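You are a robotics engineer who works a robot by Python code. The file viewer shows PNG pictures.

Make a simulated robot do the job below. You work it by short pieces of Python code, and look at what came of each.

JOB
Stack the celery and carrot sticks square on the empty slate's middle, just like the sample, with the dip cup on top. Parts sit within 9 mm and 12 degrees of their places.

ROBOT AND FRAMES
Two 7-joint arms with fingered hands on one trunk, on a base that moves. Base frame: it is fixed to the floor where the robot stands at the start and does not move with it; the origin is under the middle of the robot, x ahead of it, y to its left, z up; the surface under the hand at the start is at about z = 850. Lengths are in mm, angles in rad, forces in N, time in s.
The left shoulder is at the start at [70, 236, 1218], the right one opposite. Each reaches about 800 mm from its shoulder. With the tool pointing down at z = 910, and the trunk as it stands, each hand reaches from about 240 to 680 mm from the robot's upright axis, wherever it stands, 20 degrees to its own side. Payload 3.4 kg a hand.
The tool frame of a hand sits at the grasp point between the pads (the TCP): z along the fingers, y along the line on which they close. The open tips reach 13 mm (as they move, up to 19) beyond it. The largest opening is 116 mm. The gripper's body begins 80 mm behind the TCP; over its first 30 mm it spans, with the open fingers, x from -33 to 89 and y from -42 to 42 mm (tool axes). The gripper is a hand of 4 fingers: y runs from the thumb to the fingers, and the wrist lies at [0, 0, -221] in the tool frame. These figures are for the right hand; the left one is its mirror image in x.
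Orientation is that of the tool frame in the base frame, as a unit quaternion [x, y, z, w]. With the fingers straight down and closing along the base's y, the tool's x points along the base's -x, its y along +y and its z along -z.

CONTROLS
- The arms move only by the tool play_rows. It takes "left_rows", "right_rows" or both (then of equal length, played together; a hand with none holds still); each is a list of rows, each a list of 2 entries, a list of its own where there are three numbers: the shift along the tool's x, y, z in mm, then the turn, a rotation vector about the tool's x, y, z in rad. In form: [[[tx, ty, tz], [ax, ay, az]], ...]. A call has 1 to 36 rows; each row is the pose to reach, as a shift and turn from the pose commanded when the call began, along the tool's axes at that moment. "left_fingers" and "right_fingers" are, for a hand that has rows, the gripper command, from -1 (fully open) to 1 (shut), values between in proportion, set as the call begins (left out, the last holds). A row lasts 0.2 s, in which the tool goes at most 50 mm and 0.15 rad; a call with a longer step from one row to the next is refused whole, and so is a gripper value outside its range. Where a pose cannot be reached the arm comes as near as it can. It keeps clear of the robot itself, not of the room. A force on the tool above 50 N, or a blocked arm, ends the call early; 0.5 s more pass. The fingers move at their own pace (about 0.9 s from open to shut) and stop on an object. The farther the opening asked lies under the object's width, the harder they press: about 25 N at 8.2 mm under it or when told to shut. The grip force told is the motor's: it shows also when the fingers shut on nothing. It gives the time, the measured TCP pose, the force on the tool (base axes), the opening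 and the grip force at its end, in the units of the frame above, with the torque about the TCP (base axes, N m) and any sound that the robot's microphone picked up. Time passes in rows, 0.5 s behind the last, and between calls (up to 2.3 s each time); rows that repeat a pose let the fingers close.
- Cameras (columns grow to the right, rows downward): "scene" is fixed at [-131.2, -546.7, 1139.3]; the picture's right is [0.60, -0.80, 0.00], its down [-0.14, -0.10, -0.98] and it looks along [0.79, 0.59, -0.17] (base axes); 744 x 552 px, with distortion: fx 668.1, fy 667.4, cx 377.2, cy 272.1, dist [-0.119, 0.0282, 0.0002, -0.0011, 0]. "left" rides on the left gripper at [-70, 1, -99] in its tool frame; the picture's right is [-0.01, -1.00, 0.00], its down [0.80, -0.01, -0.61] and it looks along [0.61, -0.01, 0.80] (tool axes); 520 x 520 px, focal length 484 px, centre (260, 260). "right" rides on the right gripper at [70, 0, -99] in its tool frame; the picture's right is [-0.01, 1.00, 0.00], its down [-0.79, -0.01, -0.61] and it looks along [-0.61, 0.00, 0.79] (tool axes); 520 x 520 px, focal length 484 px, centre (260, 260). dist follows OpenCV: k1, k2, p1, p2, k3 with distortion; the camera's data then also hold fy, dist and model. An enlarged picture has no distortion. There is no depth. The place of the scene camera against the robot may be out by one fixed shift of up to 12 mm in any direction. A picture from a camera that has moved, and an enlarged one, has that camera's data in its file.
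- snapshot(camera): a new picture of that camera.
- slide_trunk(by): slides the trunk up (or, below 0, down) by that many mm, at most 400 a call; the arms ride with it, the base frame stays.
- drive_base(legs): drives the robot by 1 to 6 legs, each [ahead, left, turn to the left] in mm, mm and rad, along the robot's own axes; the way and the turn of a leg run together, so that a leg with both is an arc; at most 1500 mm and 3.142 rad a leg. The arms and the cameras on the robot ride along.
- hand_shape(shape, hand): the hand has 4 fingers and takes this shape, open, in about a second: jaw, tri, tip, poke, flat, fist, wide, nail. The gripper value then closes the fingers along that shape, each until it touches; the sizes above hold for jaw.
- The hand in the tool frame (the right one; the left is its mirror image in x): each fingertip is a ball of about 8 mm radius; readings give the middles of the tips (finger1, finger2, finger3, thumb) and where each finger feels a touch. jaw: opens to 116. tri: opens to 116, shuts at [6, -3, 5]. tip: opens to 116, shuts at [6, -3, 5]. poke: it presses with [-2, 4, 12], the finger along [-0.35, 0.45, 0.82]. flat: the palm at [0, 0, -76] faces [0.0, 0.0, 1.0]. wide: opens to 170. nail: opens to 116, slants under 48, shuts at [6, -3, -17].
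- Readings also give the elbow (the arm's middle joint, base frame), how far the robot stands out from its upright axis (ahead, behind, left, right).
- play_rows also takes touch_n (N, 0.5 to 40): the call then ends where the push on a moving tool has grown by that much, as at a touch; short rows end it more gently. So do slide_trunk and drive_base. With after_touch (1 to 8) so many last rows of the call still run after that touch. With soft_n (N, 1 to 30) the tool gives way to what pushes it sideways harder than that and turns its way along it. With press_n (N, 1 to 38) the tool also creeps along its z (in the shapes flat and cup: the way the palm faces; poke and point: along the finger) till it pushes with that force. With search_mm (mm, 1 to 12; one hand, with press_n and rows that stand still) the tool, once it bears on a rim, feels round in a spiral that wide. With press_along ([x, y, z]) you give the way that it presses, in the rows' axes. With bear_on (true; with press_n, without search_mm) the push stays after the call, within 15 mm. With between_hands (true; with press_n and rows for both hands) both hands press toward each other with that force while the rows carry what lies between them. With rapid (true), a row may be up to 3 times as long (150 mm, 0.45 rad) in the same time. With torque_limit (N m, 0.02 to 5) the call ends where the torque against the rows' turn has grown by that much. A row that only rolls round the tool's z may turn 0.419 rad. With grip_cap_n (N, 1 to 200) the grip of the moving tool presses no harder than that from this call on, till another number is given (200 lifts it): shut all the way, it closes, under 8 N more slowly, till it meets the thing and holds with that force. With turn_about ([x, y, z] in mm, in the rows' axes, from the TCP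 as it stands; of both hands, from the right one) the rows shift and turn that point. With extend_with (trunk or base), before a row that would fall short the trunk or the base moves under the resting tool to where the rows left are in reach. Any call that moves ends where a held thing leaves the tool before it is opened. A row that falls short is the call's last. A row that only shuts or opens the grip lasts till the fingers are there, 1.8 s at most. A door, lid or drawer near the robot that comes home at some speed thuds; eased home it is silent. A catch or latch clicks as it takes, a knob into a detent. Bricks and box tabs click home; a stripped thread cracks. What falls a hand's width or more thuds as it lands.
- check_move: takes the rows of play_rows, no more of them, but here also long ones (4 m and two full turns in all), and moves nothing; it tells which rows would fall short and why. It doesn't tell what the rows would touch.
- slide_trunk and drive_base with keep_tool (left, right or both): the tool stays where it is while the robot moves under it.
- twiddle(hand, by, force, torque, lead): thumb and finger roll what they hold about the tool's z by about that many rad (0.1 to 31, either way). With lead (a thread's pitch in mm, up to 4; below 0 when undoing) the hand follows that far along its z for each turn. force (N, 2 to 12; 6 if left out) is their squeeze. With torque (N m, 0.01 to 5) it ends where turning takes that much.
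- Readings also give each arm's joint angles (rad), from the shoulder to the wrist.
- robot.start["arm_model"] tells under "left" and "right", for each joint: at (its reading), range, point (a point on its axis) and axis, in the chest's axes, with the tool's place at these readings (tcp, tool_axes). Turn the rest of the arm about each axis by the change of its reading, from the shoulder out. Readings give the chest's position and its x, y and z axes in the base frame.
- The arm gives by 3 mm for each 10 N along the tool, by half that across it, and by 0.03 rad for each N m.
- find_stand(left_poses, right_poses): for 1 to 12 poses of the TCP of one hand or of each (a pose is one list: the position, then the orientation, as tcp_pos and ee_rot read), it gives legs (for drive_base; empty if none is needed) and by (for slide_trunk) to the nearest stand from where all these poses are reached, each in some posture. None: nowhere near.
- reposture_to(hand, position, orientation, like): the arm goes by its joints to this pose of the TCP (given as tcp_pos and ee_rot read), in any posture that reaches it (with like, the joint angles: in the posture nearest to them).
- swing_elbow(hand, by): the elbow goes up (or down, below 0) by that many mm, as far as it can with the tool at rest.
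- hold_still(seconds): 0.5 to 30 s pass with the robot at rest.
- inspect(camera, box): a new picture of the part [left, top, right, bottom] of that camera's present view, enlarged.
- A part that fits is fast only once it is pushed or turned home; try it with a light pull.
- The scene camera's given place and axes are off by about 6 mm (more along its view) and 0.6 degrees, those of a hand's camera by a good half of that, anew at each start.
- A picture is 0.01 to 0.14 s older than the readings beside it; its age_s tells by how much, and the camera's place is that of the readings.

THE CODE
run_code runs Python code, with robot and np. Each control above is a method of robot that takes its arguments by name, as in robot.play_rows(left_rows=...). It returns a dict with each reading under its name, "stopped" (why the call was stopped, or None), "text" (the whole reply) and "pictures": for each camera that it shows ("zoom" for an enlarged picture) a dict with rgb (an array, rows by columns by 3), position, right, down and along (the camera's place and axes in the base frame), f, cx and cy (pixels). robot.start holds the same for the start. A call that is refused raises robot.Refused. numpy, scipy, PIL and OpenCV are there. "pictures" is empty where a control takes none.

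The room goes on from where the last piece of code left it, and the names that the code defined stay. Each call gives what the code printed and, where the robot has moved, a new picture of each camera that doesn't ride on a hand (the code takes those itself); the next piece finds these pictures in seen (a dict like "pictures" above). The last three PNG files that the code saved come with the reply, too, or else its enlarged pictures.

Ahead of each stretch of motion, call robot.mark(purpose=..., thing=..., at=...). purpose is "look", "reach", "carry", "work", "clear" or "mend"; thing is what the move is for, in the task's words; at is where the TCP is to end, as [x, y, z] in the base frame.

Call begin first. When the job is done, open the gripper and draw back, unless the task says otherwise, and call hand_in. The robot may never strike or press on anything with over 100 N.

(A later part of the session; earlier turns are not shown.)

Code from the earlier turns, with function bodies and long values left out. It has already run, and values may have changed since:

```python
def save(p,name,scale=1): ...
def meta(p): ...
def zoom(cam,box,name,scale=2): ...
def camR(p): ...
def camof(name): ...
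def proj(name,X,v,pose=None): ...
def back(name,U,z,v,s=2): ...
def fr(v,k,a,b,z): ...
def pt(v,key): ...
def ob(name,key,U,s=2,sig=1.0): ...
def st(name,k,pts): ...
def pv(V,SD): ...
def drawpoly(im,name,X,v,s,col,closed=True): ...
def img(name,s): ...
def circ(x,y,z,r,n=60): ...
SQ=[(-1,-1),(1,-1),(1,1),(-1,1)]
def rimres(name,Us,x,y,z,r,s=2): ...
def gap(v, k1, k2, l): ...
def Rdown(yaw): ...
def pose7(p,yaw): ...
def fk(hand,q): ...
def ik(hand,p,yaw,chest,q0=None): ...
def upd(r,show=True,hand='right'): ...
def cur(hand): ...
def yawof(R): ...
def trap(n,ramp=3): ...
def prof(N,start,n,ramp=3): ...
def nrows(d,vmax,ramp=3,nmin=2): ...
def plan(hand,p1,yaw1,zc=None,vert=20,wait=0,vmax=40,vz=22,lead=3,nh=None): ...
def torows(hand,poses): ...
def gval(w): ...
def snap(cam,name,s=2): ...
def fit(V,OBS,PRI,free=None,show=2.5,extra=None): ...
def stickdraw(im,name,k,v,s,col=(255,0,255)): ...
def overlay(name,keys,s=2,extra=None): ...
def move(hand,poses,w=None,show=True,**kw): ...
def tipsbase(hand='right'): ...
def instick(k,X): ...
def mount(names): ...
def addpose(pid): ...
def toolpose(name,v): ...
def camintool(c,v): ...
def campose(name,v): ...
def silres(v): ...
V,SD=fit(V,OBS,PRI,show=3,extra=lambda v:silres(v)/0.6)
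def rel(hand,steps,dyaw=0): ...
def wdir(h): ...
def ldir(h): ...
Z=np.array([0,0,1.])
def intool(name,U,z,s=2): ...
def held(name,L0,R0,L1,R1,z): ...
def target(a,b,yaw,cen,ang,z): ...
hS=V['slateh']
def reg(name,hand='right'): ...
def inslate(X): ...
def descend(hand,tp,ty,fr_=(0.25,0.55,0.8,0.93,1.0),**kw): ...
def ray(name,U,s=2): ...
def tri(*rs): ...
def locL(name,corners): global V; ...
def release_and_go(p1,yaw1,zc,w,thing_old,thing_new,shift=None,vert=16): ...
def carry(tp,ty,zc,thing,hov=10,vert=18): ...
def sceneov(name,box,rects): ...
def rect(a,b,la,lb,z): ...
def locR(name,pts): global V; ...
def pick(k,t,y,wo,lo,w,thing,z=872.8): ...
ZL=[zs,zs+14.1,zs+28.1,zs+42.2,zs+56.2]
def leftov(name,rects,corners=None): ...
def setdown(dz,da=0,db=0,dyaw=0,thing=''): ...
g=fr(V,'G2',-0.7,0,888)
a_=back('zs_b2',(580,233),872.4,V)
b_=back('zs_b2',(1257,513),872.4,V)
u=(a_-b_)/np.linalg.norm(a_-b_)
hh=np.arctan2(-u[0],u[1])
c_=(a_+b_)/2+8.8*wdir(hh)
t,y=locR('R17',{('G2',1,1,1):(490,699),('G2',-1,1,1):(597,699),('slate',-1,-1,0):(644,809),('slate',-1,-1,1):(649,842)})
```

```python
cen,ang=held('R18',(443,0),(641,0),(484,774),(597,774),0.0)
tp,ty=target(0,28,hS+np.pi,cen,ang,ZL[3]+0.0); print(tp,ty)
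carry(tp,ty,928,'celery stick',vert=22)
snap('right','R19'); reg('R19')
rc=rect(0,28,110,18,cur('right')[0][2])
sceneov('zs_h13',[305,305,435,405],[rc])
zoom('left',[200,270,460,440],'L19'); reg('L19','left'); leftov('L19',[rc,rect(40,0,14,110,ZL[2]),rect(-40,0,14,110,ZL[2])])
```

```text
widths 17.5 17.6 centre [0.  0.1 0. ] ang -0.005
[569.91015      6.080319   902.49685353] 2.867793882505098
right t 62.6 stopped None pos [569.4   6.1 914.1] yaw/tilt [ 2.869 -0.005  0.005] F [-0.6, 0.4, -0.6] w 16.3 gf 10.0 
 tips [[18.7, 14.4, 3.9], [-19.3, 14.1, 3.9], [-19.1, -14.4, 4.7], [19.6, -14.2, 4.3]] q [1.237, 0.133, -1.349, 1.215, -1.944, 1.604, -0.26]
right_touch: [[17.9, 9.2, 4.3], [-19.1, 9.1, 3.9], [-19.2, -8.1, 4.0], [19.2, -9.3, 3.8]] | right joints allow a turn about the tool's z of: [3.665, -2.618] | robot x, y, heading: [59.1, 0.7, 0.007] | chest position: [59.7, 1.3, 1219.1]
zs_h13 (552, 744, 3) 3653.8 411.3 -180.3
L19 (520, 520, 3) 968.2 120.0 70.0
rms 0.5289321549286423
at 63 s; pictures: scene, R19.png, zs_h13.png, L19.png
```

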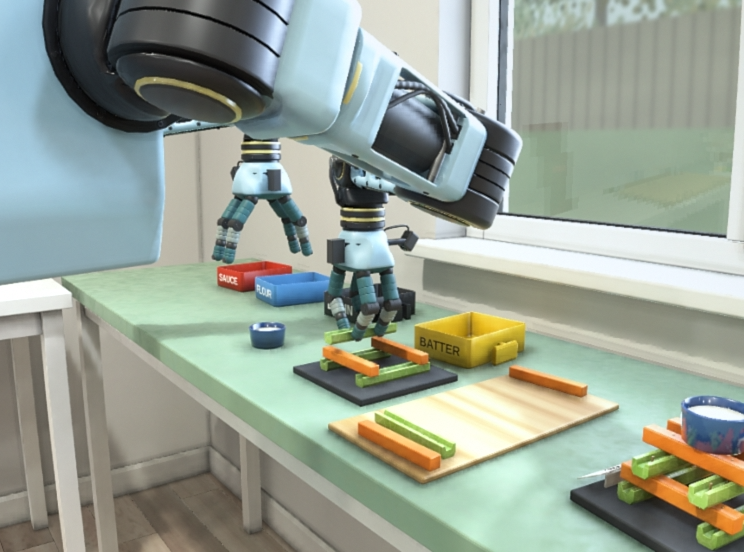

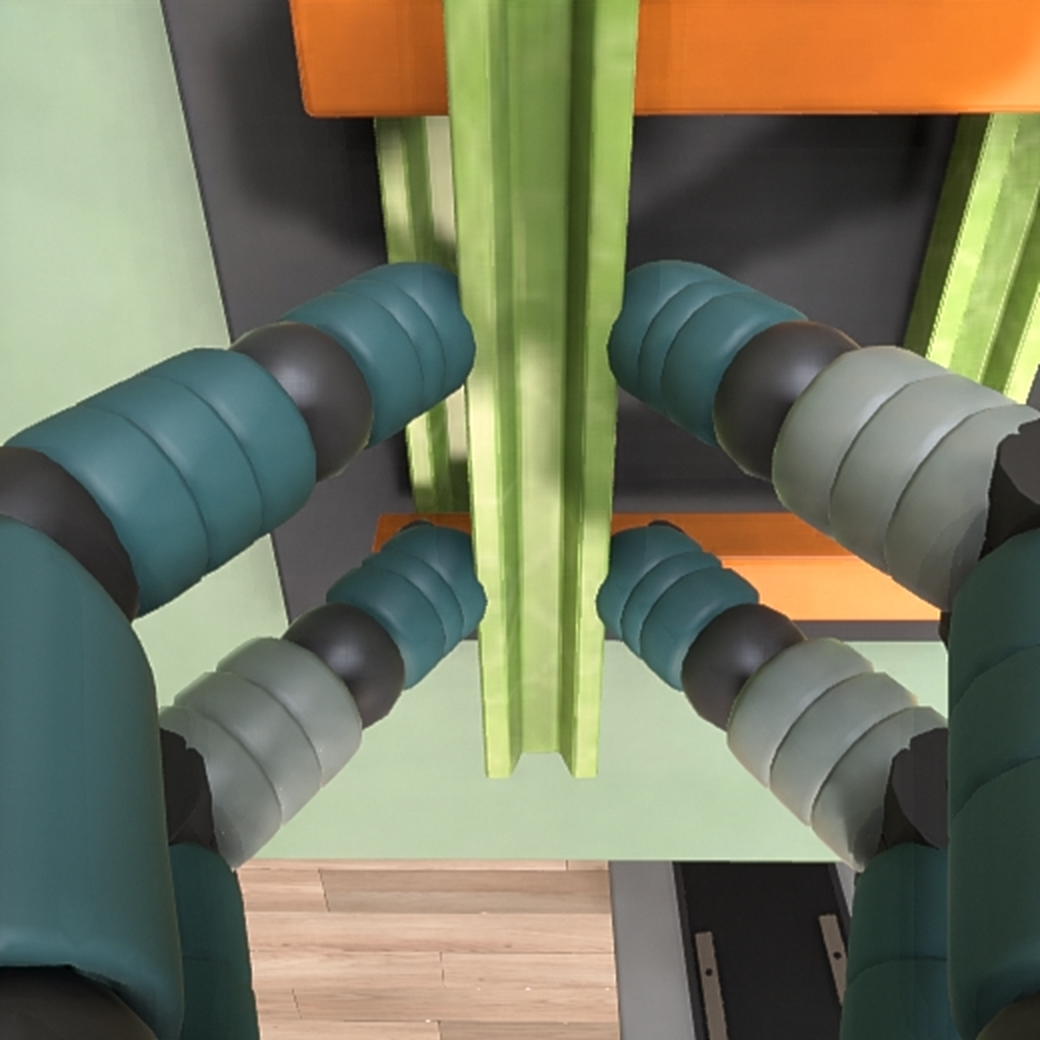

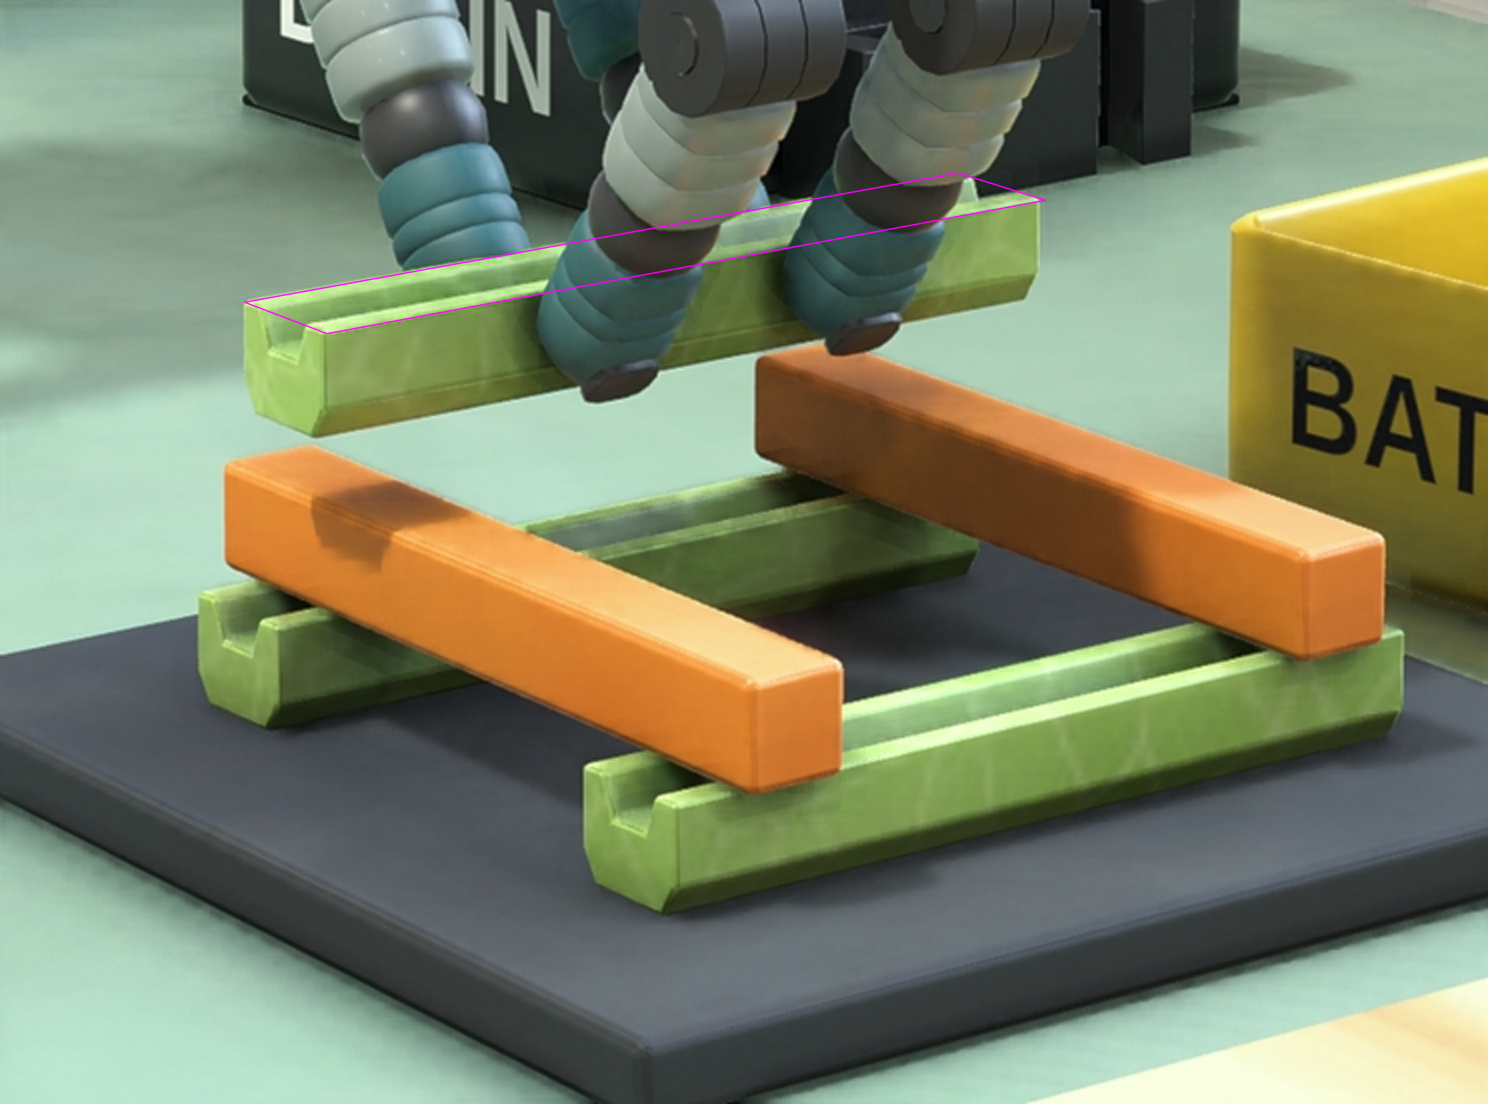

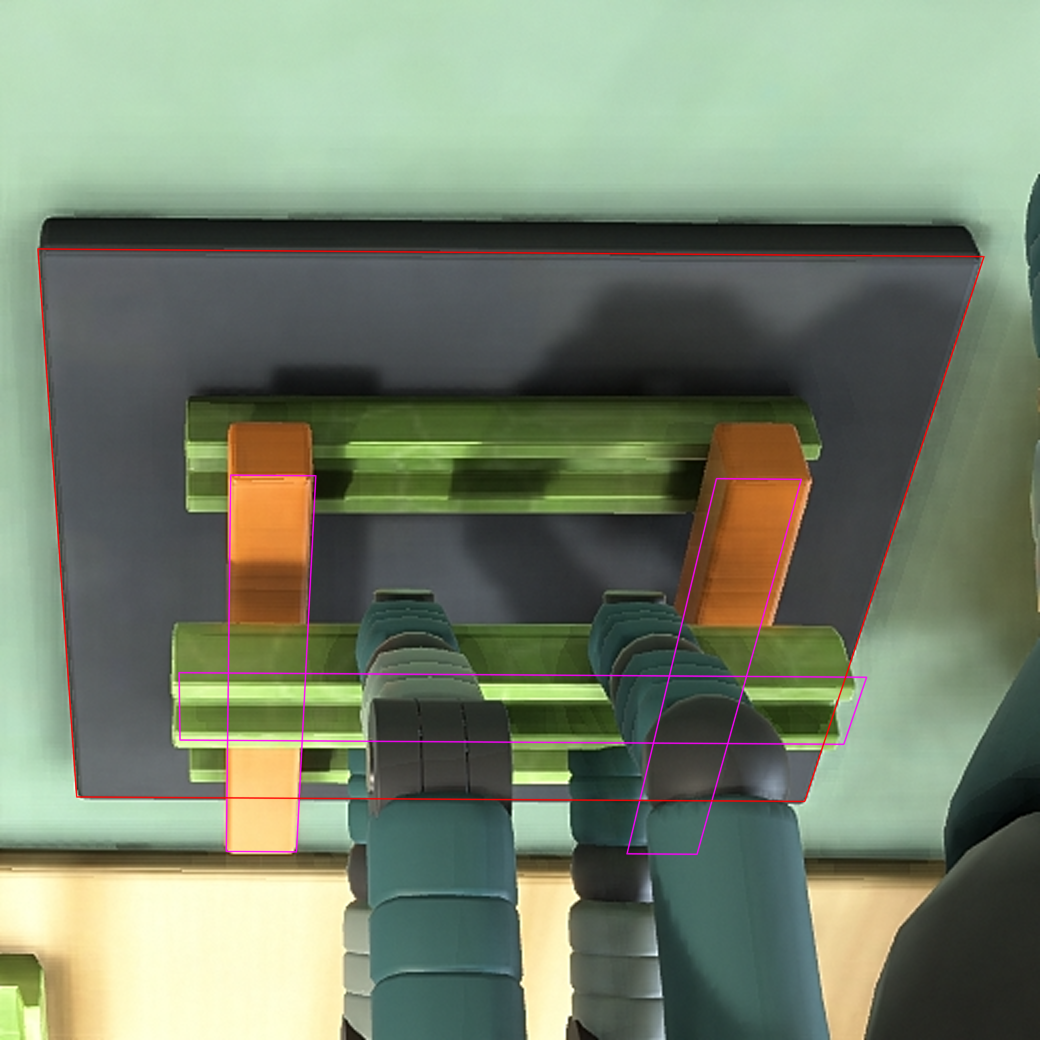

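```python
r=setdown(12.0,da=1.2,db=1.2,thing='celery stick')
sceneov('zs_h14',[305,305,435,405],[rect(0,28,110,18,ZL[3])])
```

```text
right t 63.8 stopped None pos [569.6   5.1 903. ] yaw/tilt [ 2.867 -0.005  0.005] F [0.5, -0.3, 1.1] w 16.3 gf 10.1 
 tips [[18.7, 14.4, 3.9], [-18.4, 15.7, 3.1], [-19.1, -14.4, 4.7], [19.6, -14.2, 4.3]] q [1.223, 0.124, -1.361, 1.19, -1.955, 1.58, -0.271]
right_touch: [[17.9, 9.3, 3.4], [-19.5, 9.5, 3.9], [-20.4, -8.3, 4.2], [19.2, -9.1, 4.4]] | right joints allow a turn about the tool's z of: [3.665, -2.618] | robot x, y, heading: [59.1, 0.7, 0.007] | chest position: [59.7, 1.4, 1219.2]
zs_h14 (552, 744, 3) 3653.8 411.3 -180.3
at 64 s; pictures: scene, zs_h14.png
```

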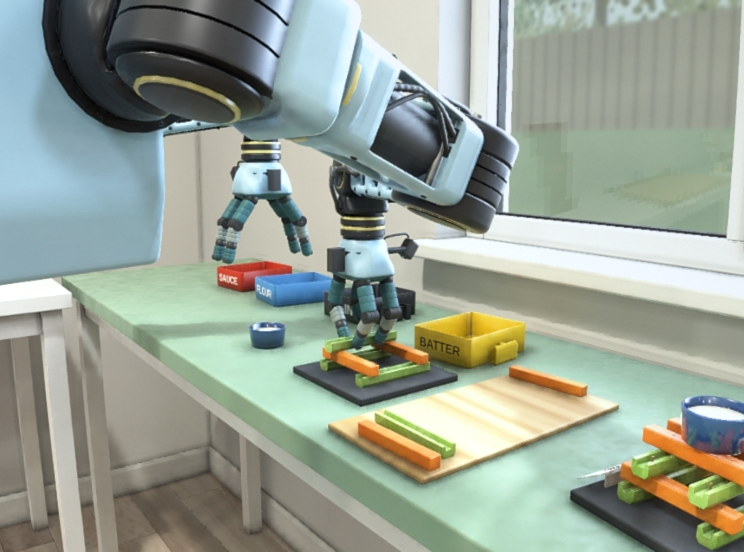

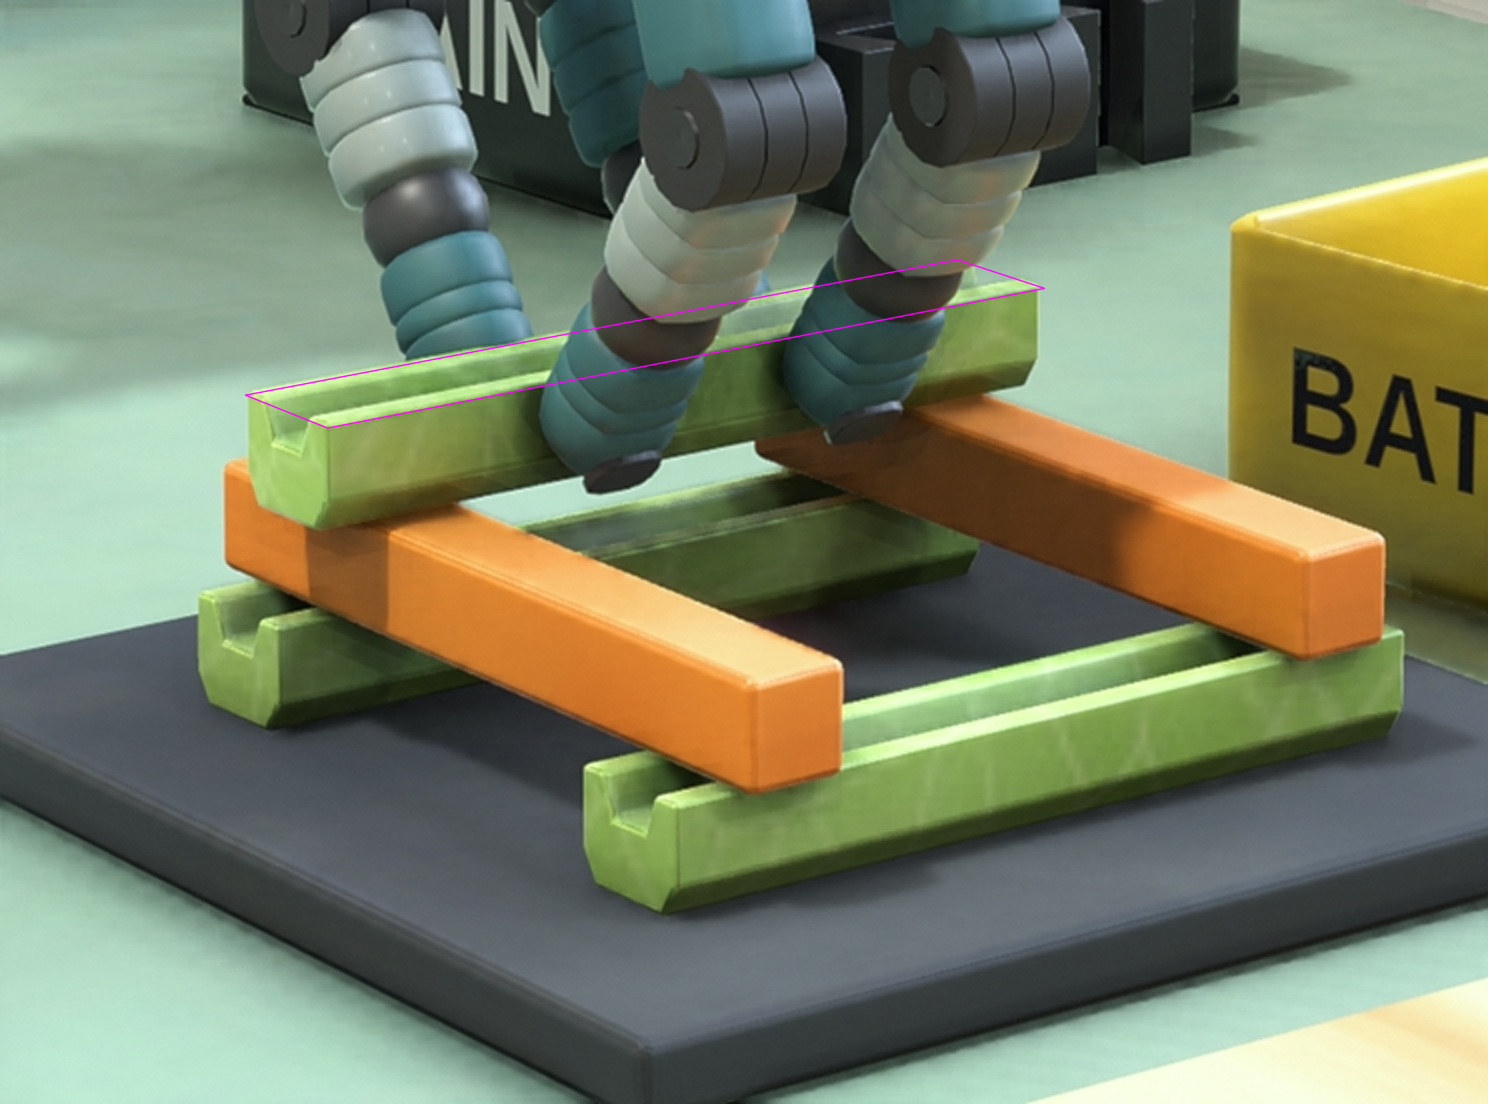

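```python
g=fr(V,'G1',2.6,6,888)
release_and_go(g,V['G1h']+np.pi/2,930,25,'placed celery stick','last celery stick',vert=19)
snap('right','R20'); reg('R20'); overlay('R20',['C1','G1']); print(instick('G1',tipsbase()))
```

```text
right t 68.9 stopped None pos [ 419.6 -181.7  886.8] yaw/tilt [ 1.277 -0.004 -0.005] F [-0.2, -0.4, 0.2] w 23.9 gf 0.1 
 tips [[18.3, 19.8, 3.9], [-18.7, 20.8, 5.3], [-19.2, -20.6, 4.8], [19.4, -20.7, 5.4]] q [0.799, 0.955, -1.136, 2.196, -2.047, 1.635, 1.422]
right joints allow a turn about the tool's z of: [1.745, -4.538] | robot x, y, heading: [59.1, 0.7, 0.007] | chest position: [58.7, -0.3, 1219.7]
[[-13.9 -11.6 882.9]
 [-15.   25.4 881.3]
 [ 26.4  26.  882. ]
 [ 26.6 -12.6 881.6]]
at 69 s; pictures: scene, R20.png
```

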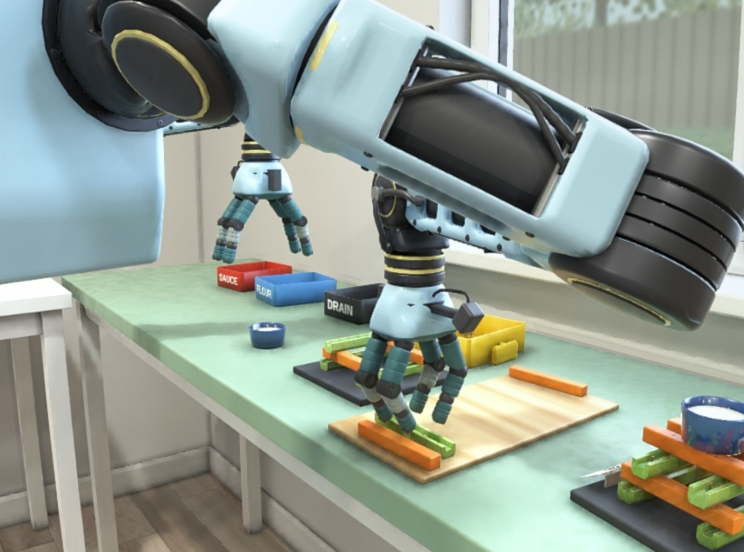

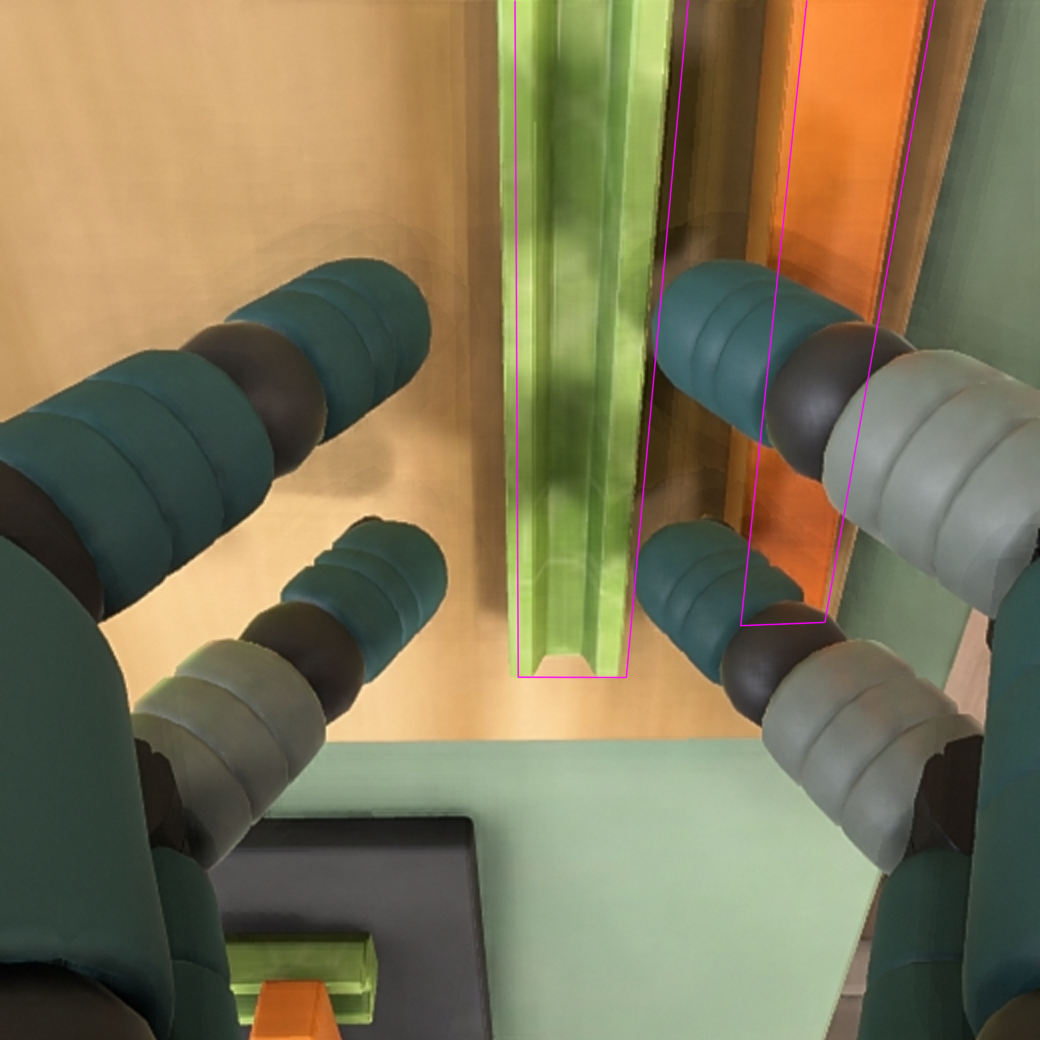

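```python
t,y=locR('R20',{('G1',1,1,1):(511,677),('G1',-1,1,1):(621,677),('slate',-1,-1,0):(471,817)})
print(instick('G1',t))
cen,ang=held('R20',(498,0),(673,0),(511,677),(621,677),t[2]-872.4)
print('carrot edge in tool',intool('R20',(786,0),t[2]-872.2).round(1),intool('R20',(750,500),t[2]-872.2).round(1))
w0=cen[1]; wv=wdir(V['G1h'])
steps=[(4.5,884.5),(4.5,881.4),(6.6,880.3),(8.4,878.2),(9.3,875.4),(9.4,873.7)]
assert abs(w0-4.6)<1.5
robot.mark(purpose='reach',thing='last celery stick',at=fr(V,'G1',9.4,6,873.7).tolist())
r=move('right',rel('right',[(w-w0)*wv+(z-t[2])*Z for w,z in steps]),touch_n=8)
snap('right','R21'); sceneov('zs_b3',[340,385,500,485],[[pt(V,(k,a,b,1)) for a,b in SQ] for k in('C1','G1')])
```

```text
rms 0.46425966212524805
tool [ 418.7 -181.   886.4] reading [ 419.6 -181.7  886.8] yaw 1.28
[[  4.8   7.2 886.4]]
widths 17.7 17.9 centre [ 6.9  4.5 14. ] ang -0.002
carrot edge in tool [50.4 24.8 14.2] [-12.4  29.8  14.2]
right t 70.5 stopped None pos [ 422.5 -180.9  873.7] yaw/tilt [ 1.28  -0.004 -0.005] F [-0.2, 0.3, 0.3] w 23.9 gf 0.0 
 tips [[18.3, 19.8, 3.9], [-18.7, 20.8, 5.3], [-19.2, -20.6, 4.8], [19.4, -20.7, 5.4]] q [0.787, 0.944, -1.15, 2.161, -2.072, 1.609, 1.403]
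right joints allow a turn about the tool's z of: [1.92, -4.538] | robot x, y, heading: [59.1, 0.7, 0.007] | chest position: [58.7, -0.2, 1219.7]
zs_b3 (552, 744, 3) 3058.8 171.9 -479.9
at 71 s; pictures: scene, R21.png, zs_b3.png
```

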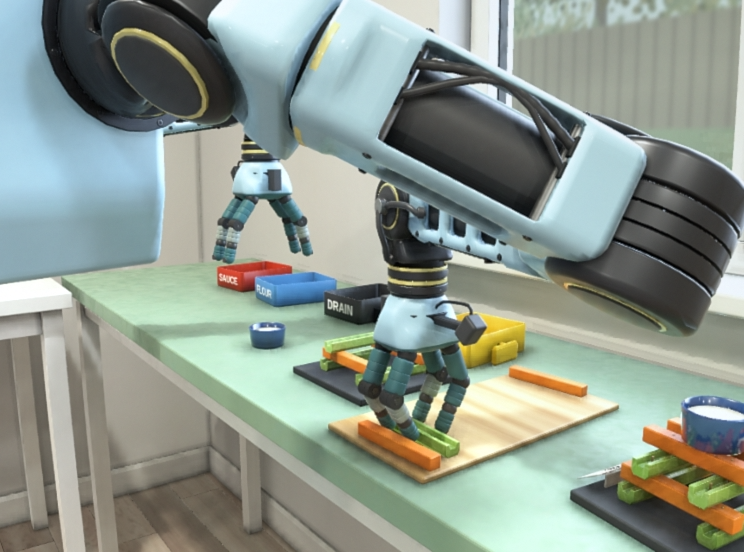

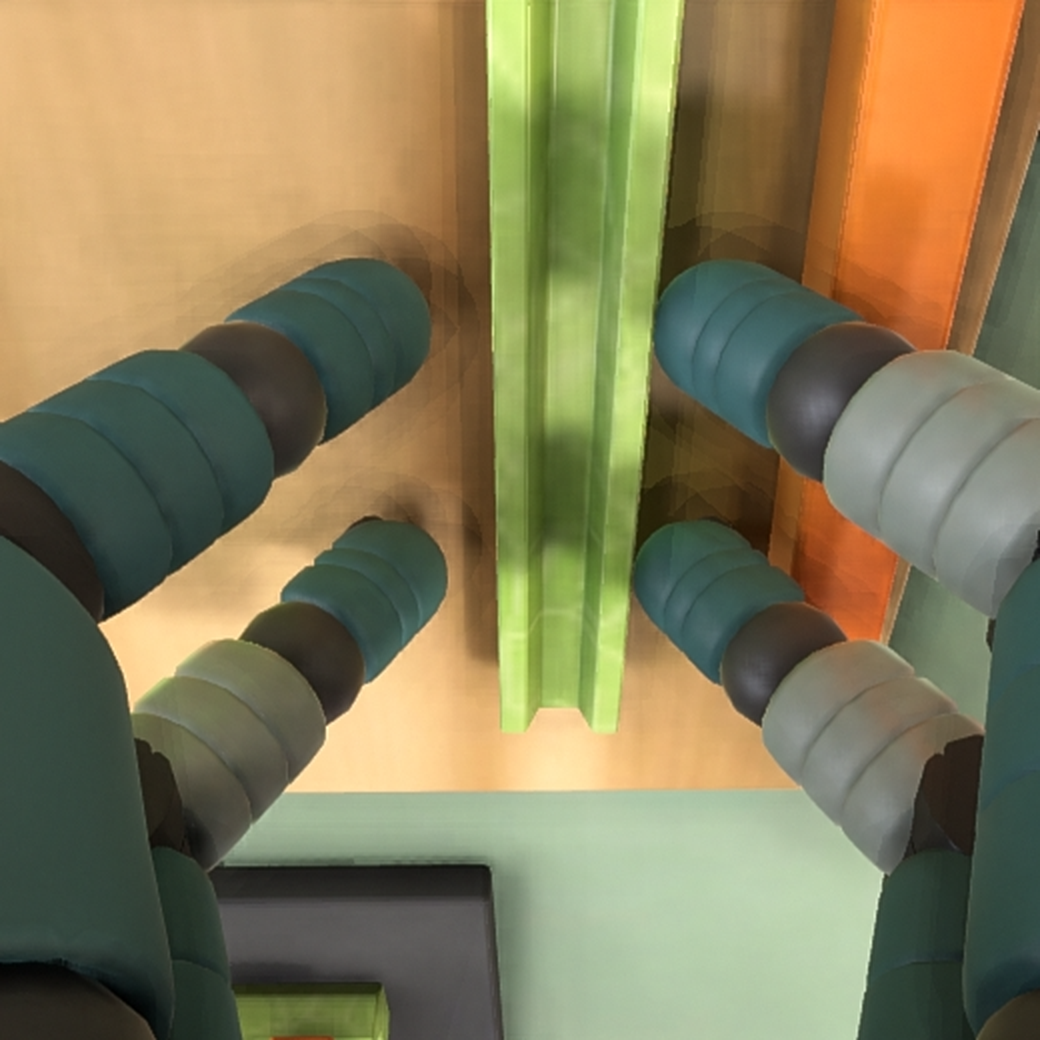

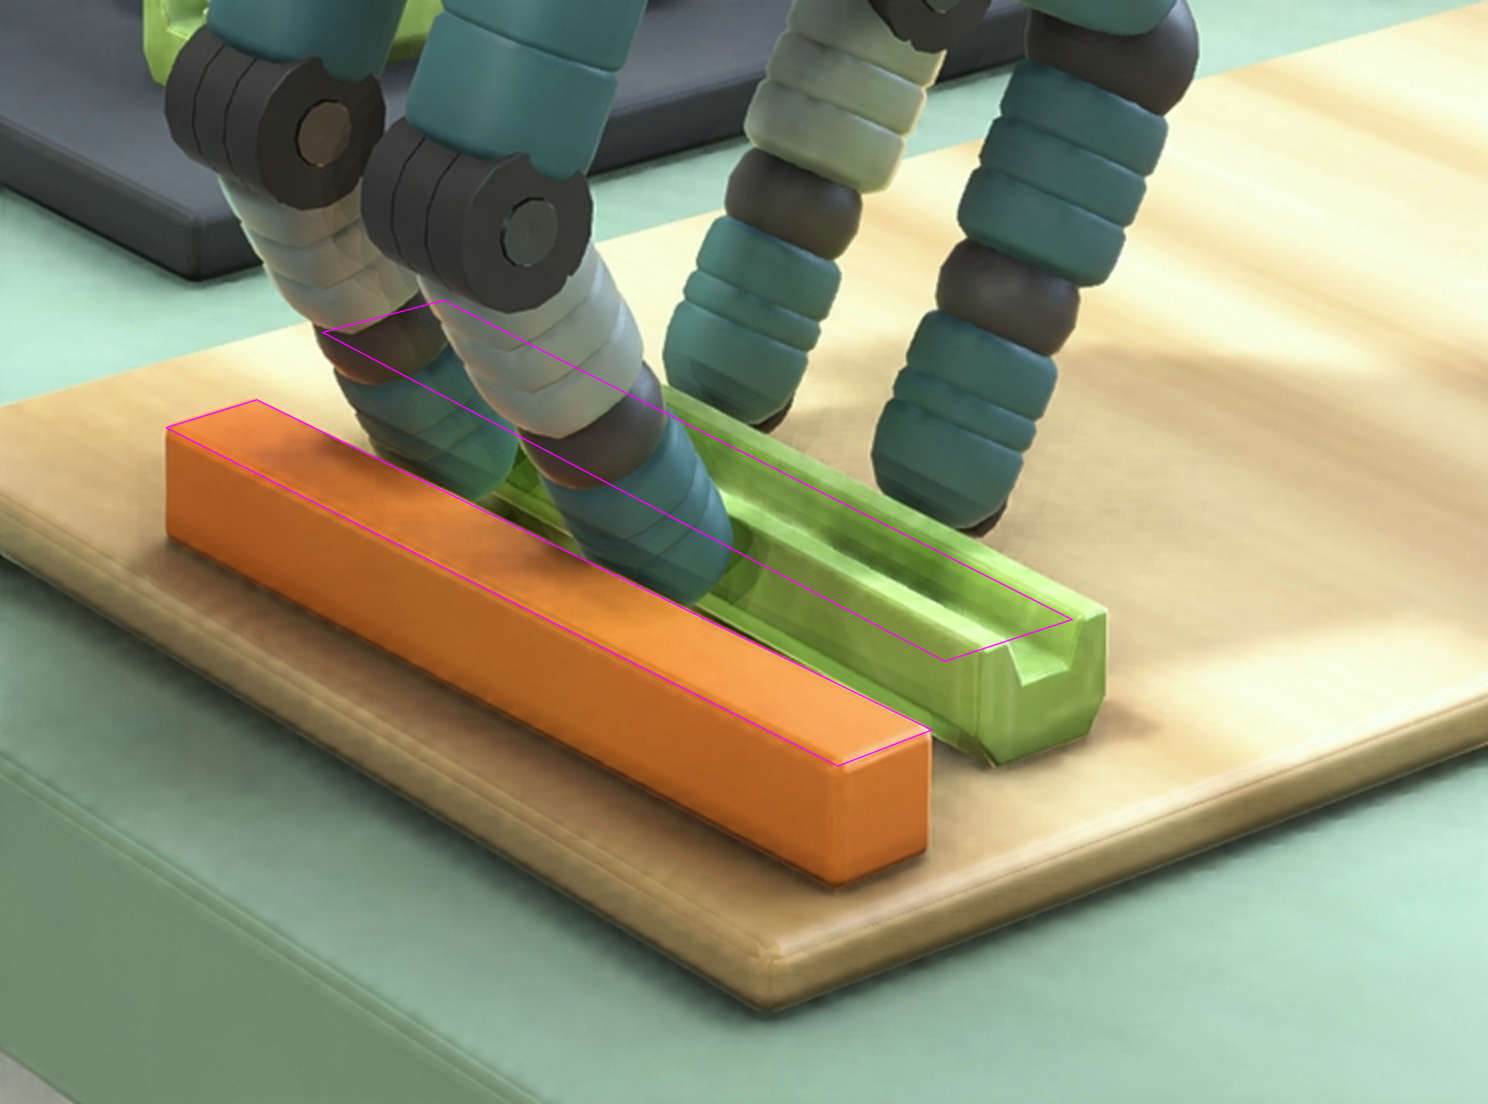

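```python
r=move('right',rel('right',[[0,0,0]]),w=0,grip_cap_n=10)
snap('right','R22'); reg('R22')
```

```text
right t 71.8 stopped None pos [ 421.9 -180.9  873.7] yaw/tilt [ 1.28  -0.004 -0.005] F [0.2, 0.0, -0.4] w 13.5 gf 9.5 
 tips [[18.4, 15.4, 4.2], [-19.2, 14.4, 3.9], [-19.0, -14.0, 6.1], [18.6, -13.6, 3.3]] q [0.785, 0.944, -1.15, 2.162, -2.073, 1.607, 1.403]
left_mean force: [0.2, 0.12, -0.07] | right_mean force: [0.13, 0.17, -0.04] | right_touch: [[18.6, 11.1, 4.0], [-17.7, 9.3, 3.3], [-19.1, -8.8, 5.5], [18.2, -7.3, 3.8]] | right joints allow a turn about the tool's z of: [1.92, -4.538] | robot x, y, heading: [59.1, 0.7, 0.007] | chest position: [58.7, -0.3, 1219.7]
at 72 s; pictures: scene, R22.png
```

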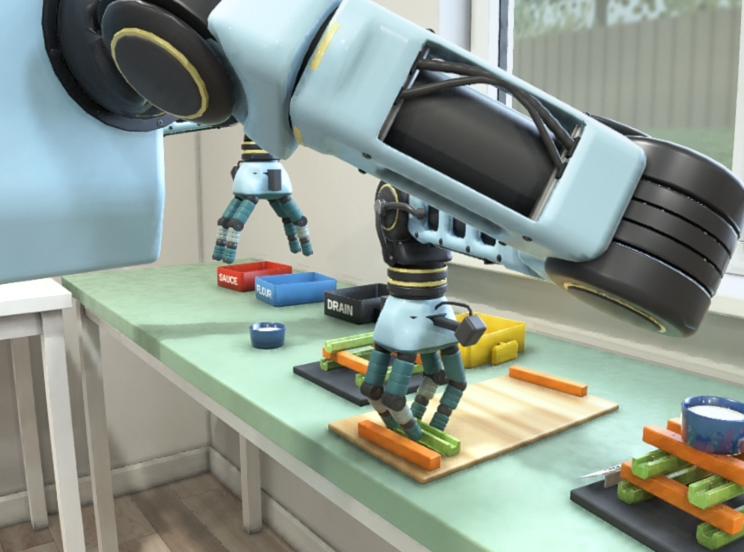

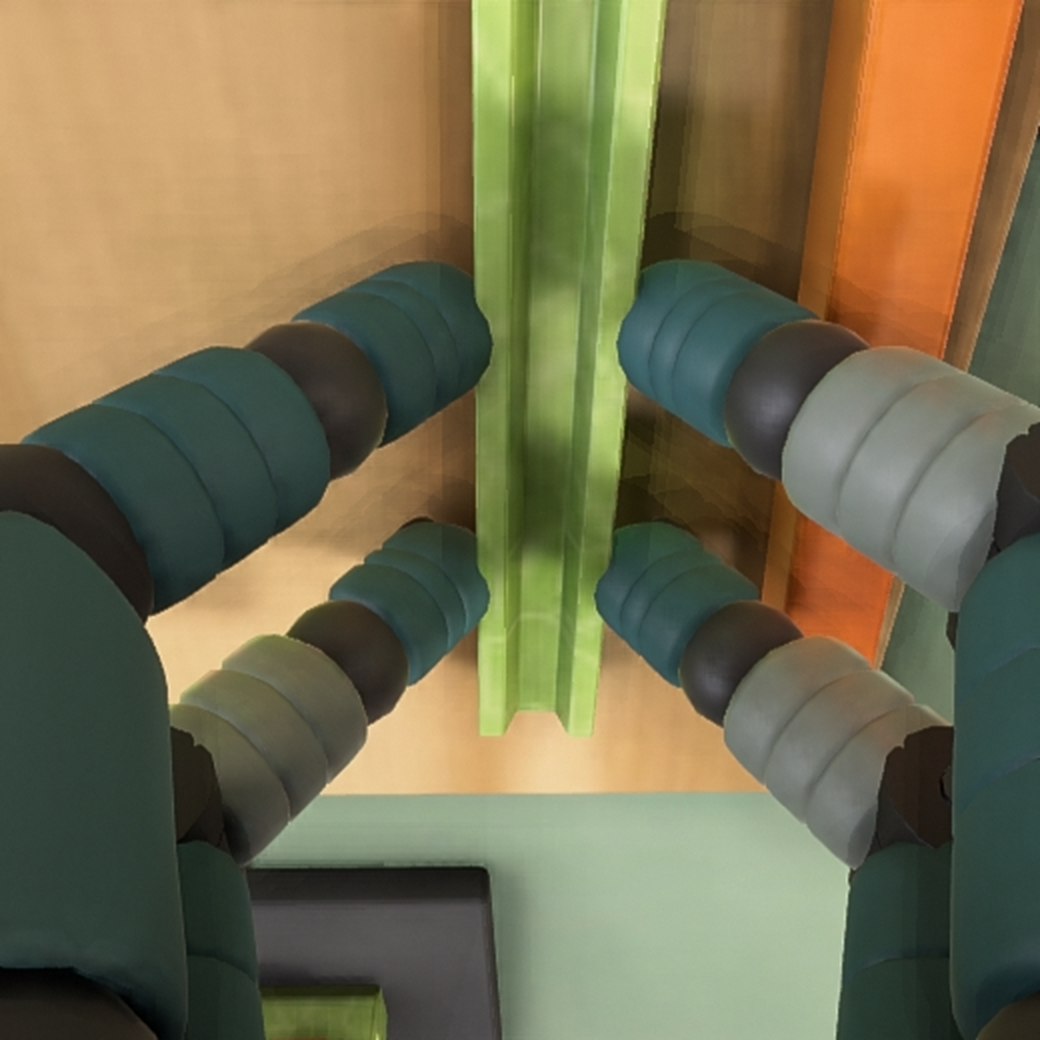

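```python
cen,ang=held('R22',(471,0),(667,0),(481,736),(593,736),0.7)
tp,ty=target(0,-28,hS+np.pi,cen,ang,ZL[3]+0.7); print(tp,ty)
carry(tp,ty,930,'last celery stick',vert=22)
snap('right','R23'); reg('R23')
rc=rect(0,-28,110,18,cur('right')[0][2]-0.7)
sceneov('zs_h15',[310,308,440,408],[rc,rect(0,28,110,18,ZL[3])])
zoom('left',[200,270,460,440],'L23'); reg('L23','left'); leftov('L23',[rc,rect(0,28,110,18,ZL[3])])
```

```text
widths 17.4 16.9 centre [8.1 1.1 0.7] ang 0.024
[547.4050245  -44.92224044 903.19685353] 2.8974183855499738
right t 75.9 stopped None pos [549.2 -44.2 912.5] yaw/tilt [ 2.897  0.004 -0.003] F [0.3, 0.1, -0.7] w 13.5 gf 10.1 
 tips [[18.6, 15.3, 3.4], [-19.2, 14.4, 3.9], [-19.0, -14.0, 6.1], [18.6, -13.6, 3.3]] q [1.189, 0.333, -1.325, 1.461, -1.943, 1.641, -0.255]
right_touch: [[19.0, 9.6, 4.1], [-18.5, 9.8, 4.7], [-18.4, -8.8, 5.1], [17.9, -6.4, 4.3]] | right joints allow a turn about the tool's z of: [3.491, -2.793] | robot x, y, heading: [59.1, 0.7, 0.007] | chest position: [59.2, 0.1, 1220.2]
zs_h15 (552, 744, 3) 3650.7 383.8 -196.3
L23 (520, 520, 3) 968.2 120.0 70.0
rms 0.3741905774648978
at 76 s; pictures: scene, R23.png, zs_h15.png, L23.png
```

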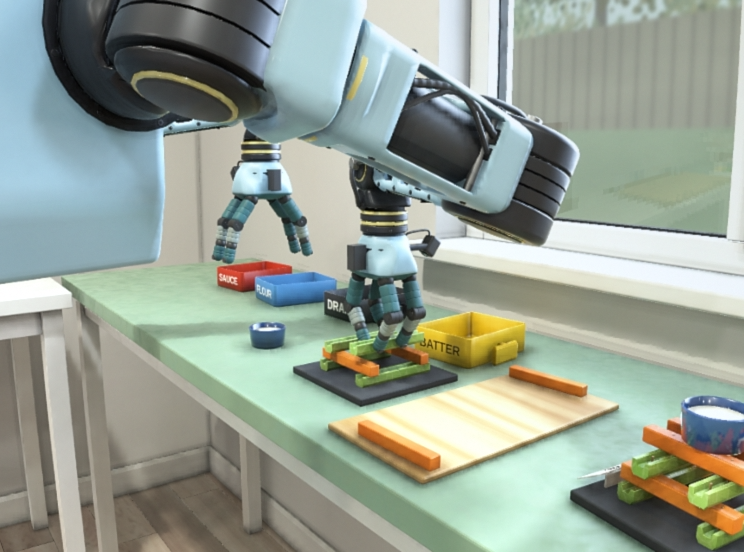

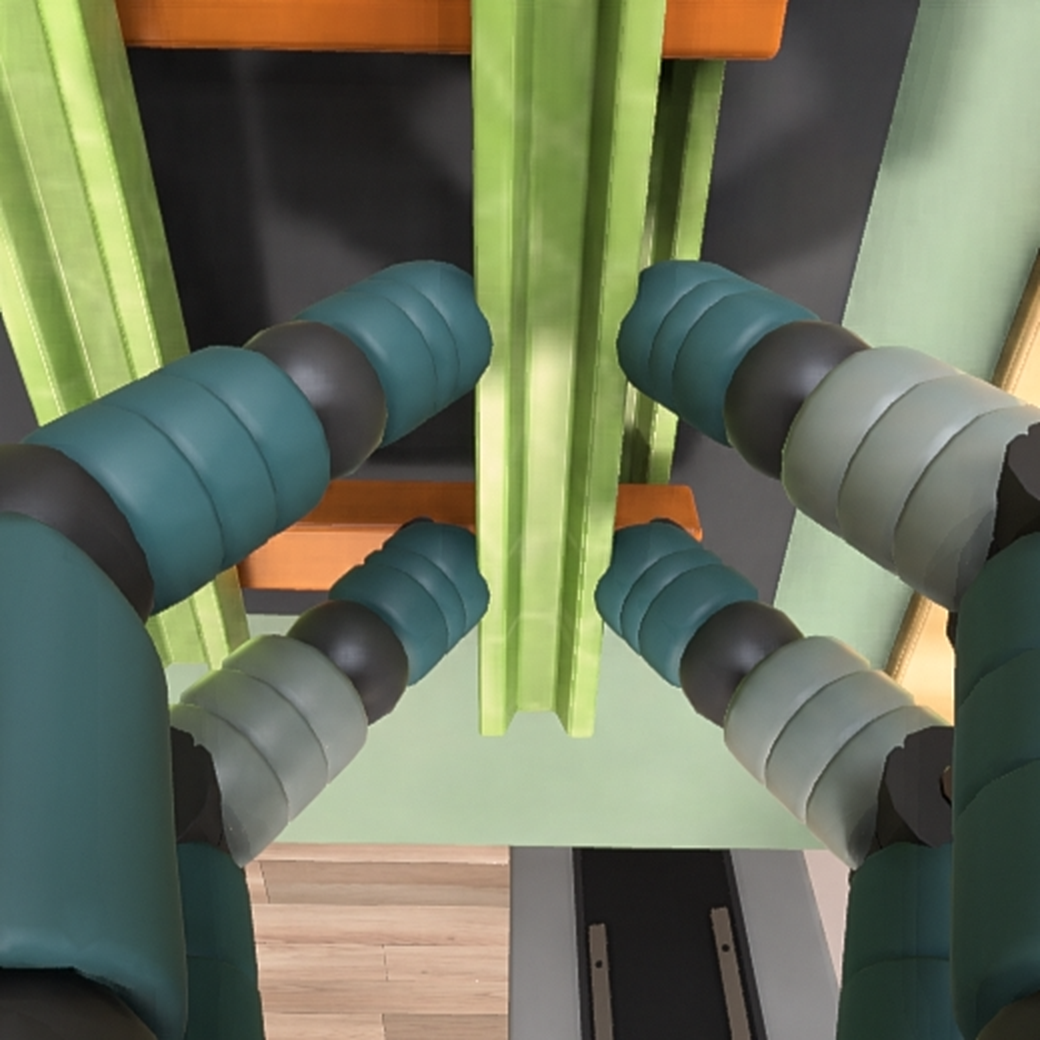

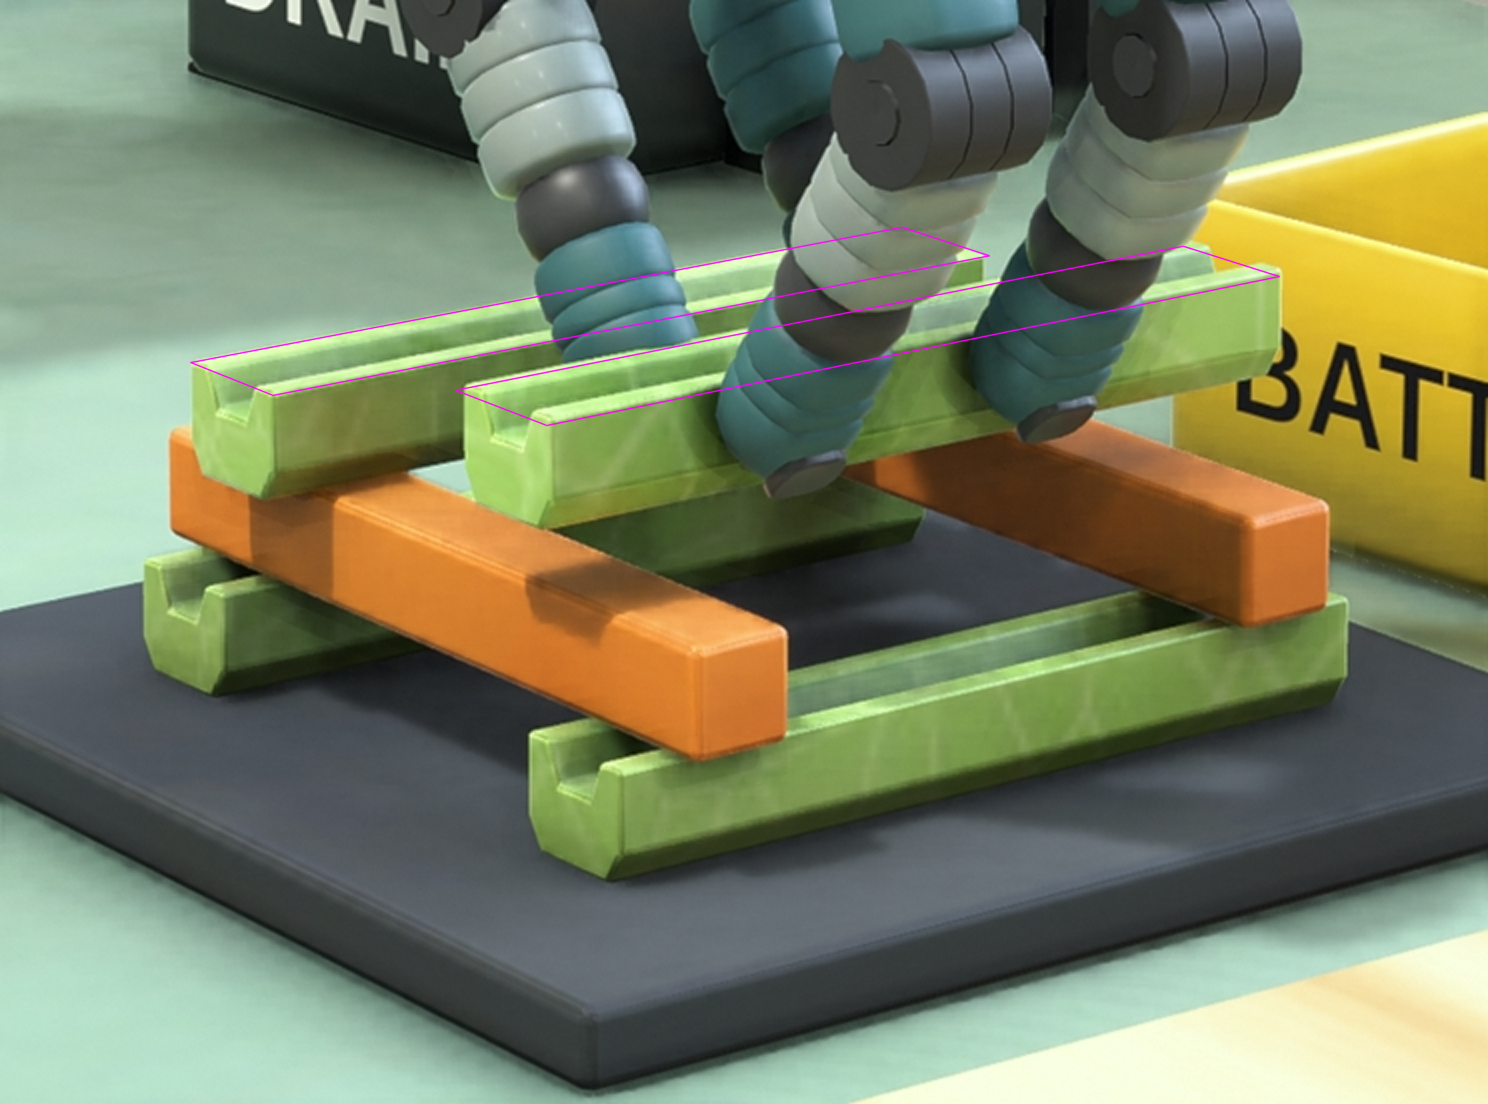

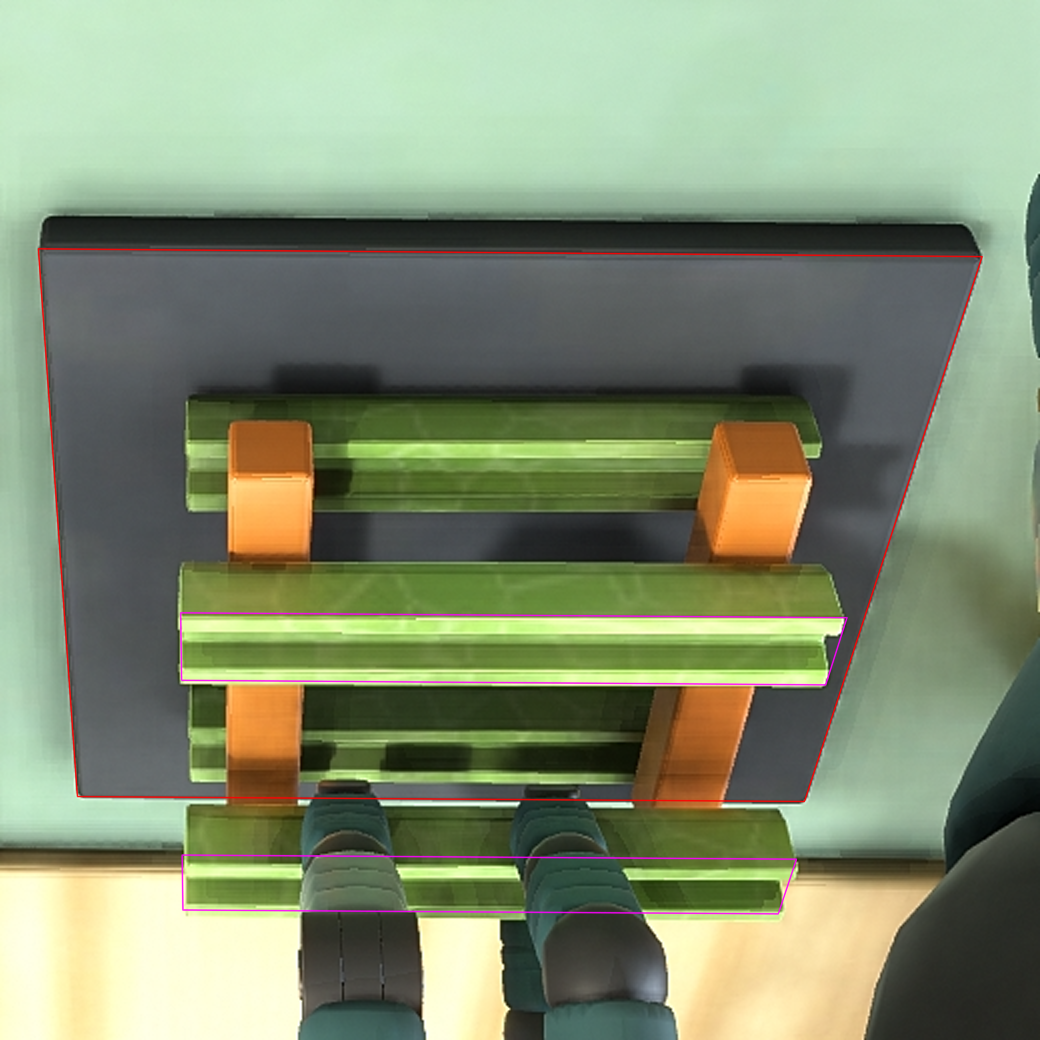

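```python
r=setdown(10.3,da=-0.3,db=0.8,thing='last celery stick')
sceneov('zs_h16',[310,308,440,408],[rect(0,-28,110,18,ZL[3])])
```

```text
right t 77.5 stopped None pos [548.7 -43.6 903.6] yaw/tilt [ 2.895  0.004 -0.003] F [0.6, 0.0, 0.6] w 13.5 gf 10.5 
 tips [[18.6, 15.3, 3.4], [-19.2, 14.4, 3.9], [-19.0, -14.0, 6.1], [18.6, -13.6, 3.3]] q [1.176, 0.325, -1.335, 1.443, -1.955, 1.621, -0.26]
right_touch: [[18.4, 10.1, 3.7], [-17.9, 9.4, 4.1], [-17.9, -8.1, 4.4], [18.4, -6.6, 4.3]] | right joints allow a turn about the tool's z of: [3.665, -2.793] | robot x, y, heading: [59.1, 0.7, 0.007] | chest position: [59.2, 0.2, 1220.2]
zs_h16 (552, 744, 3) 3650.7 383.8 -196.3
at 77 s; pictures: scene, zs_h16.png
```

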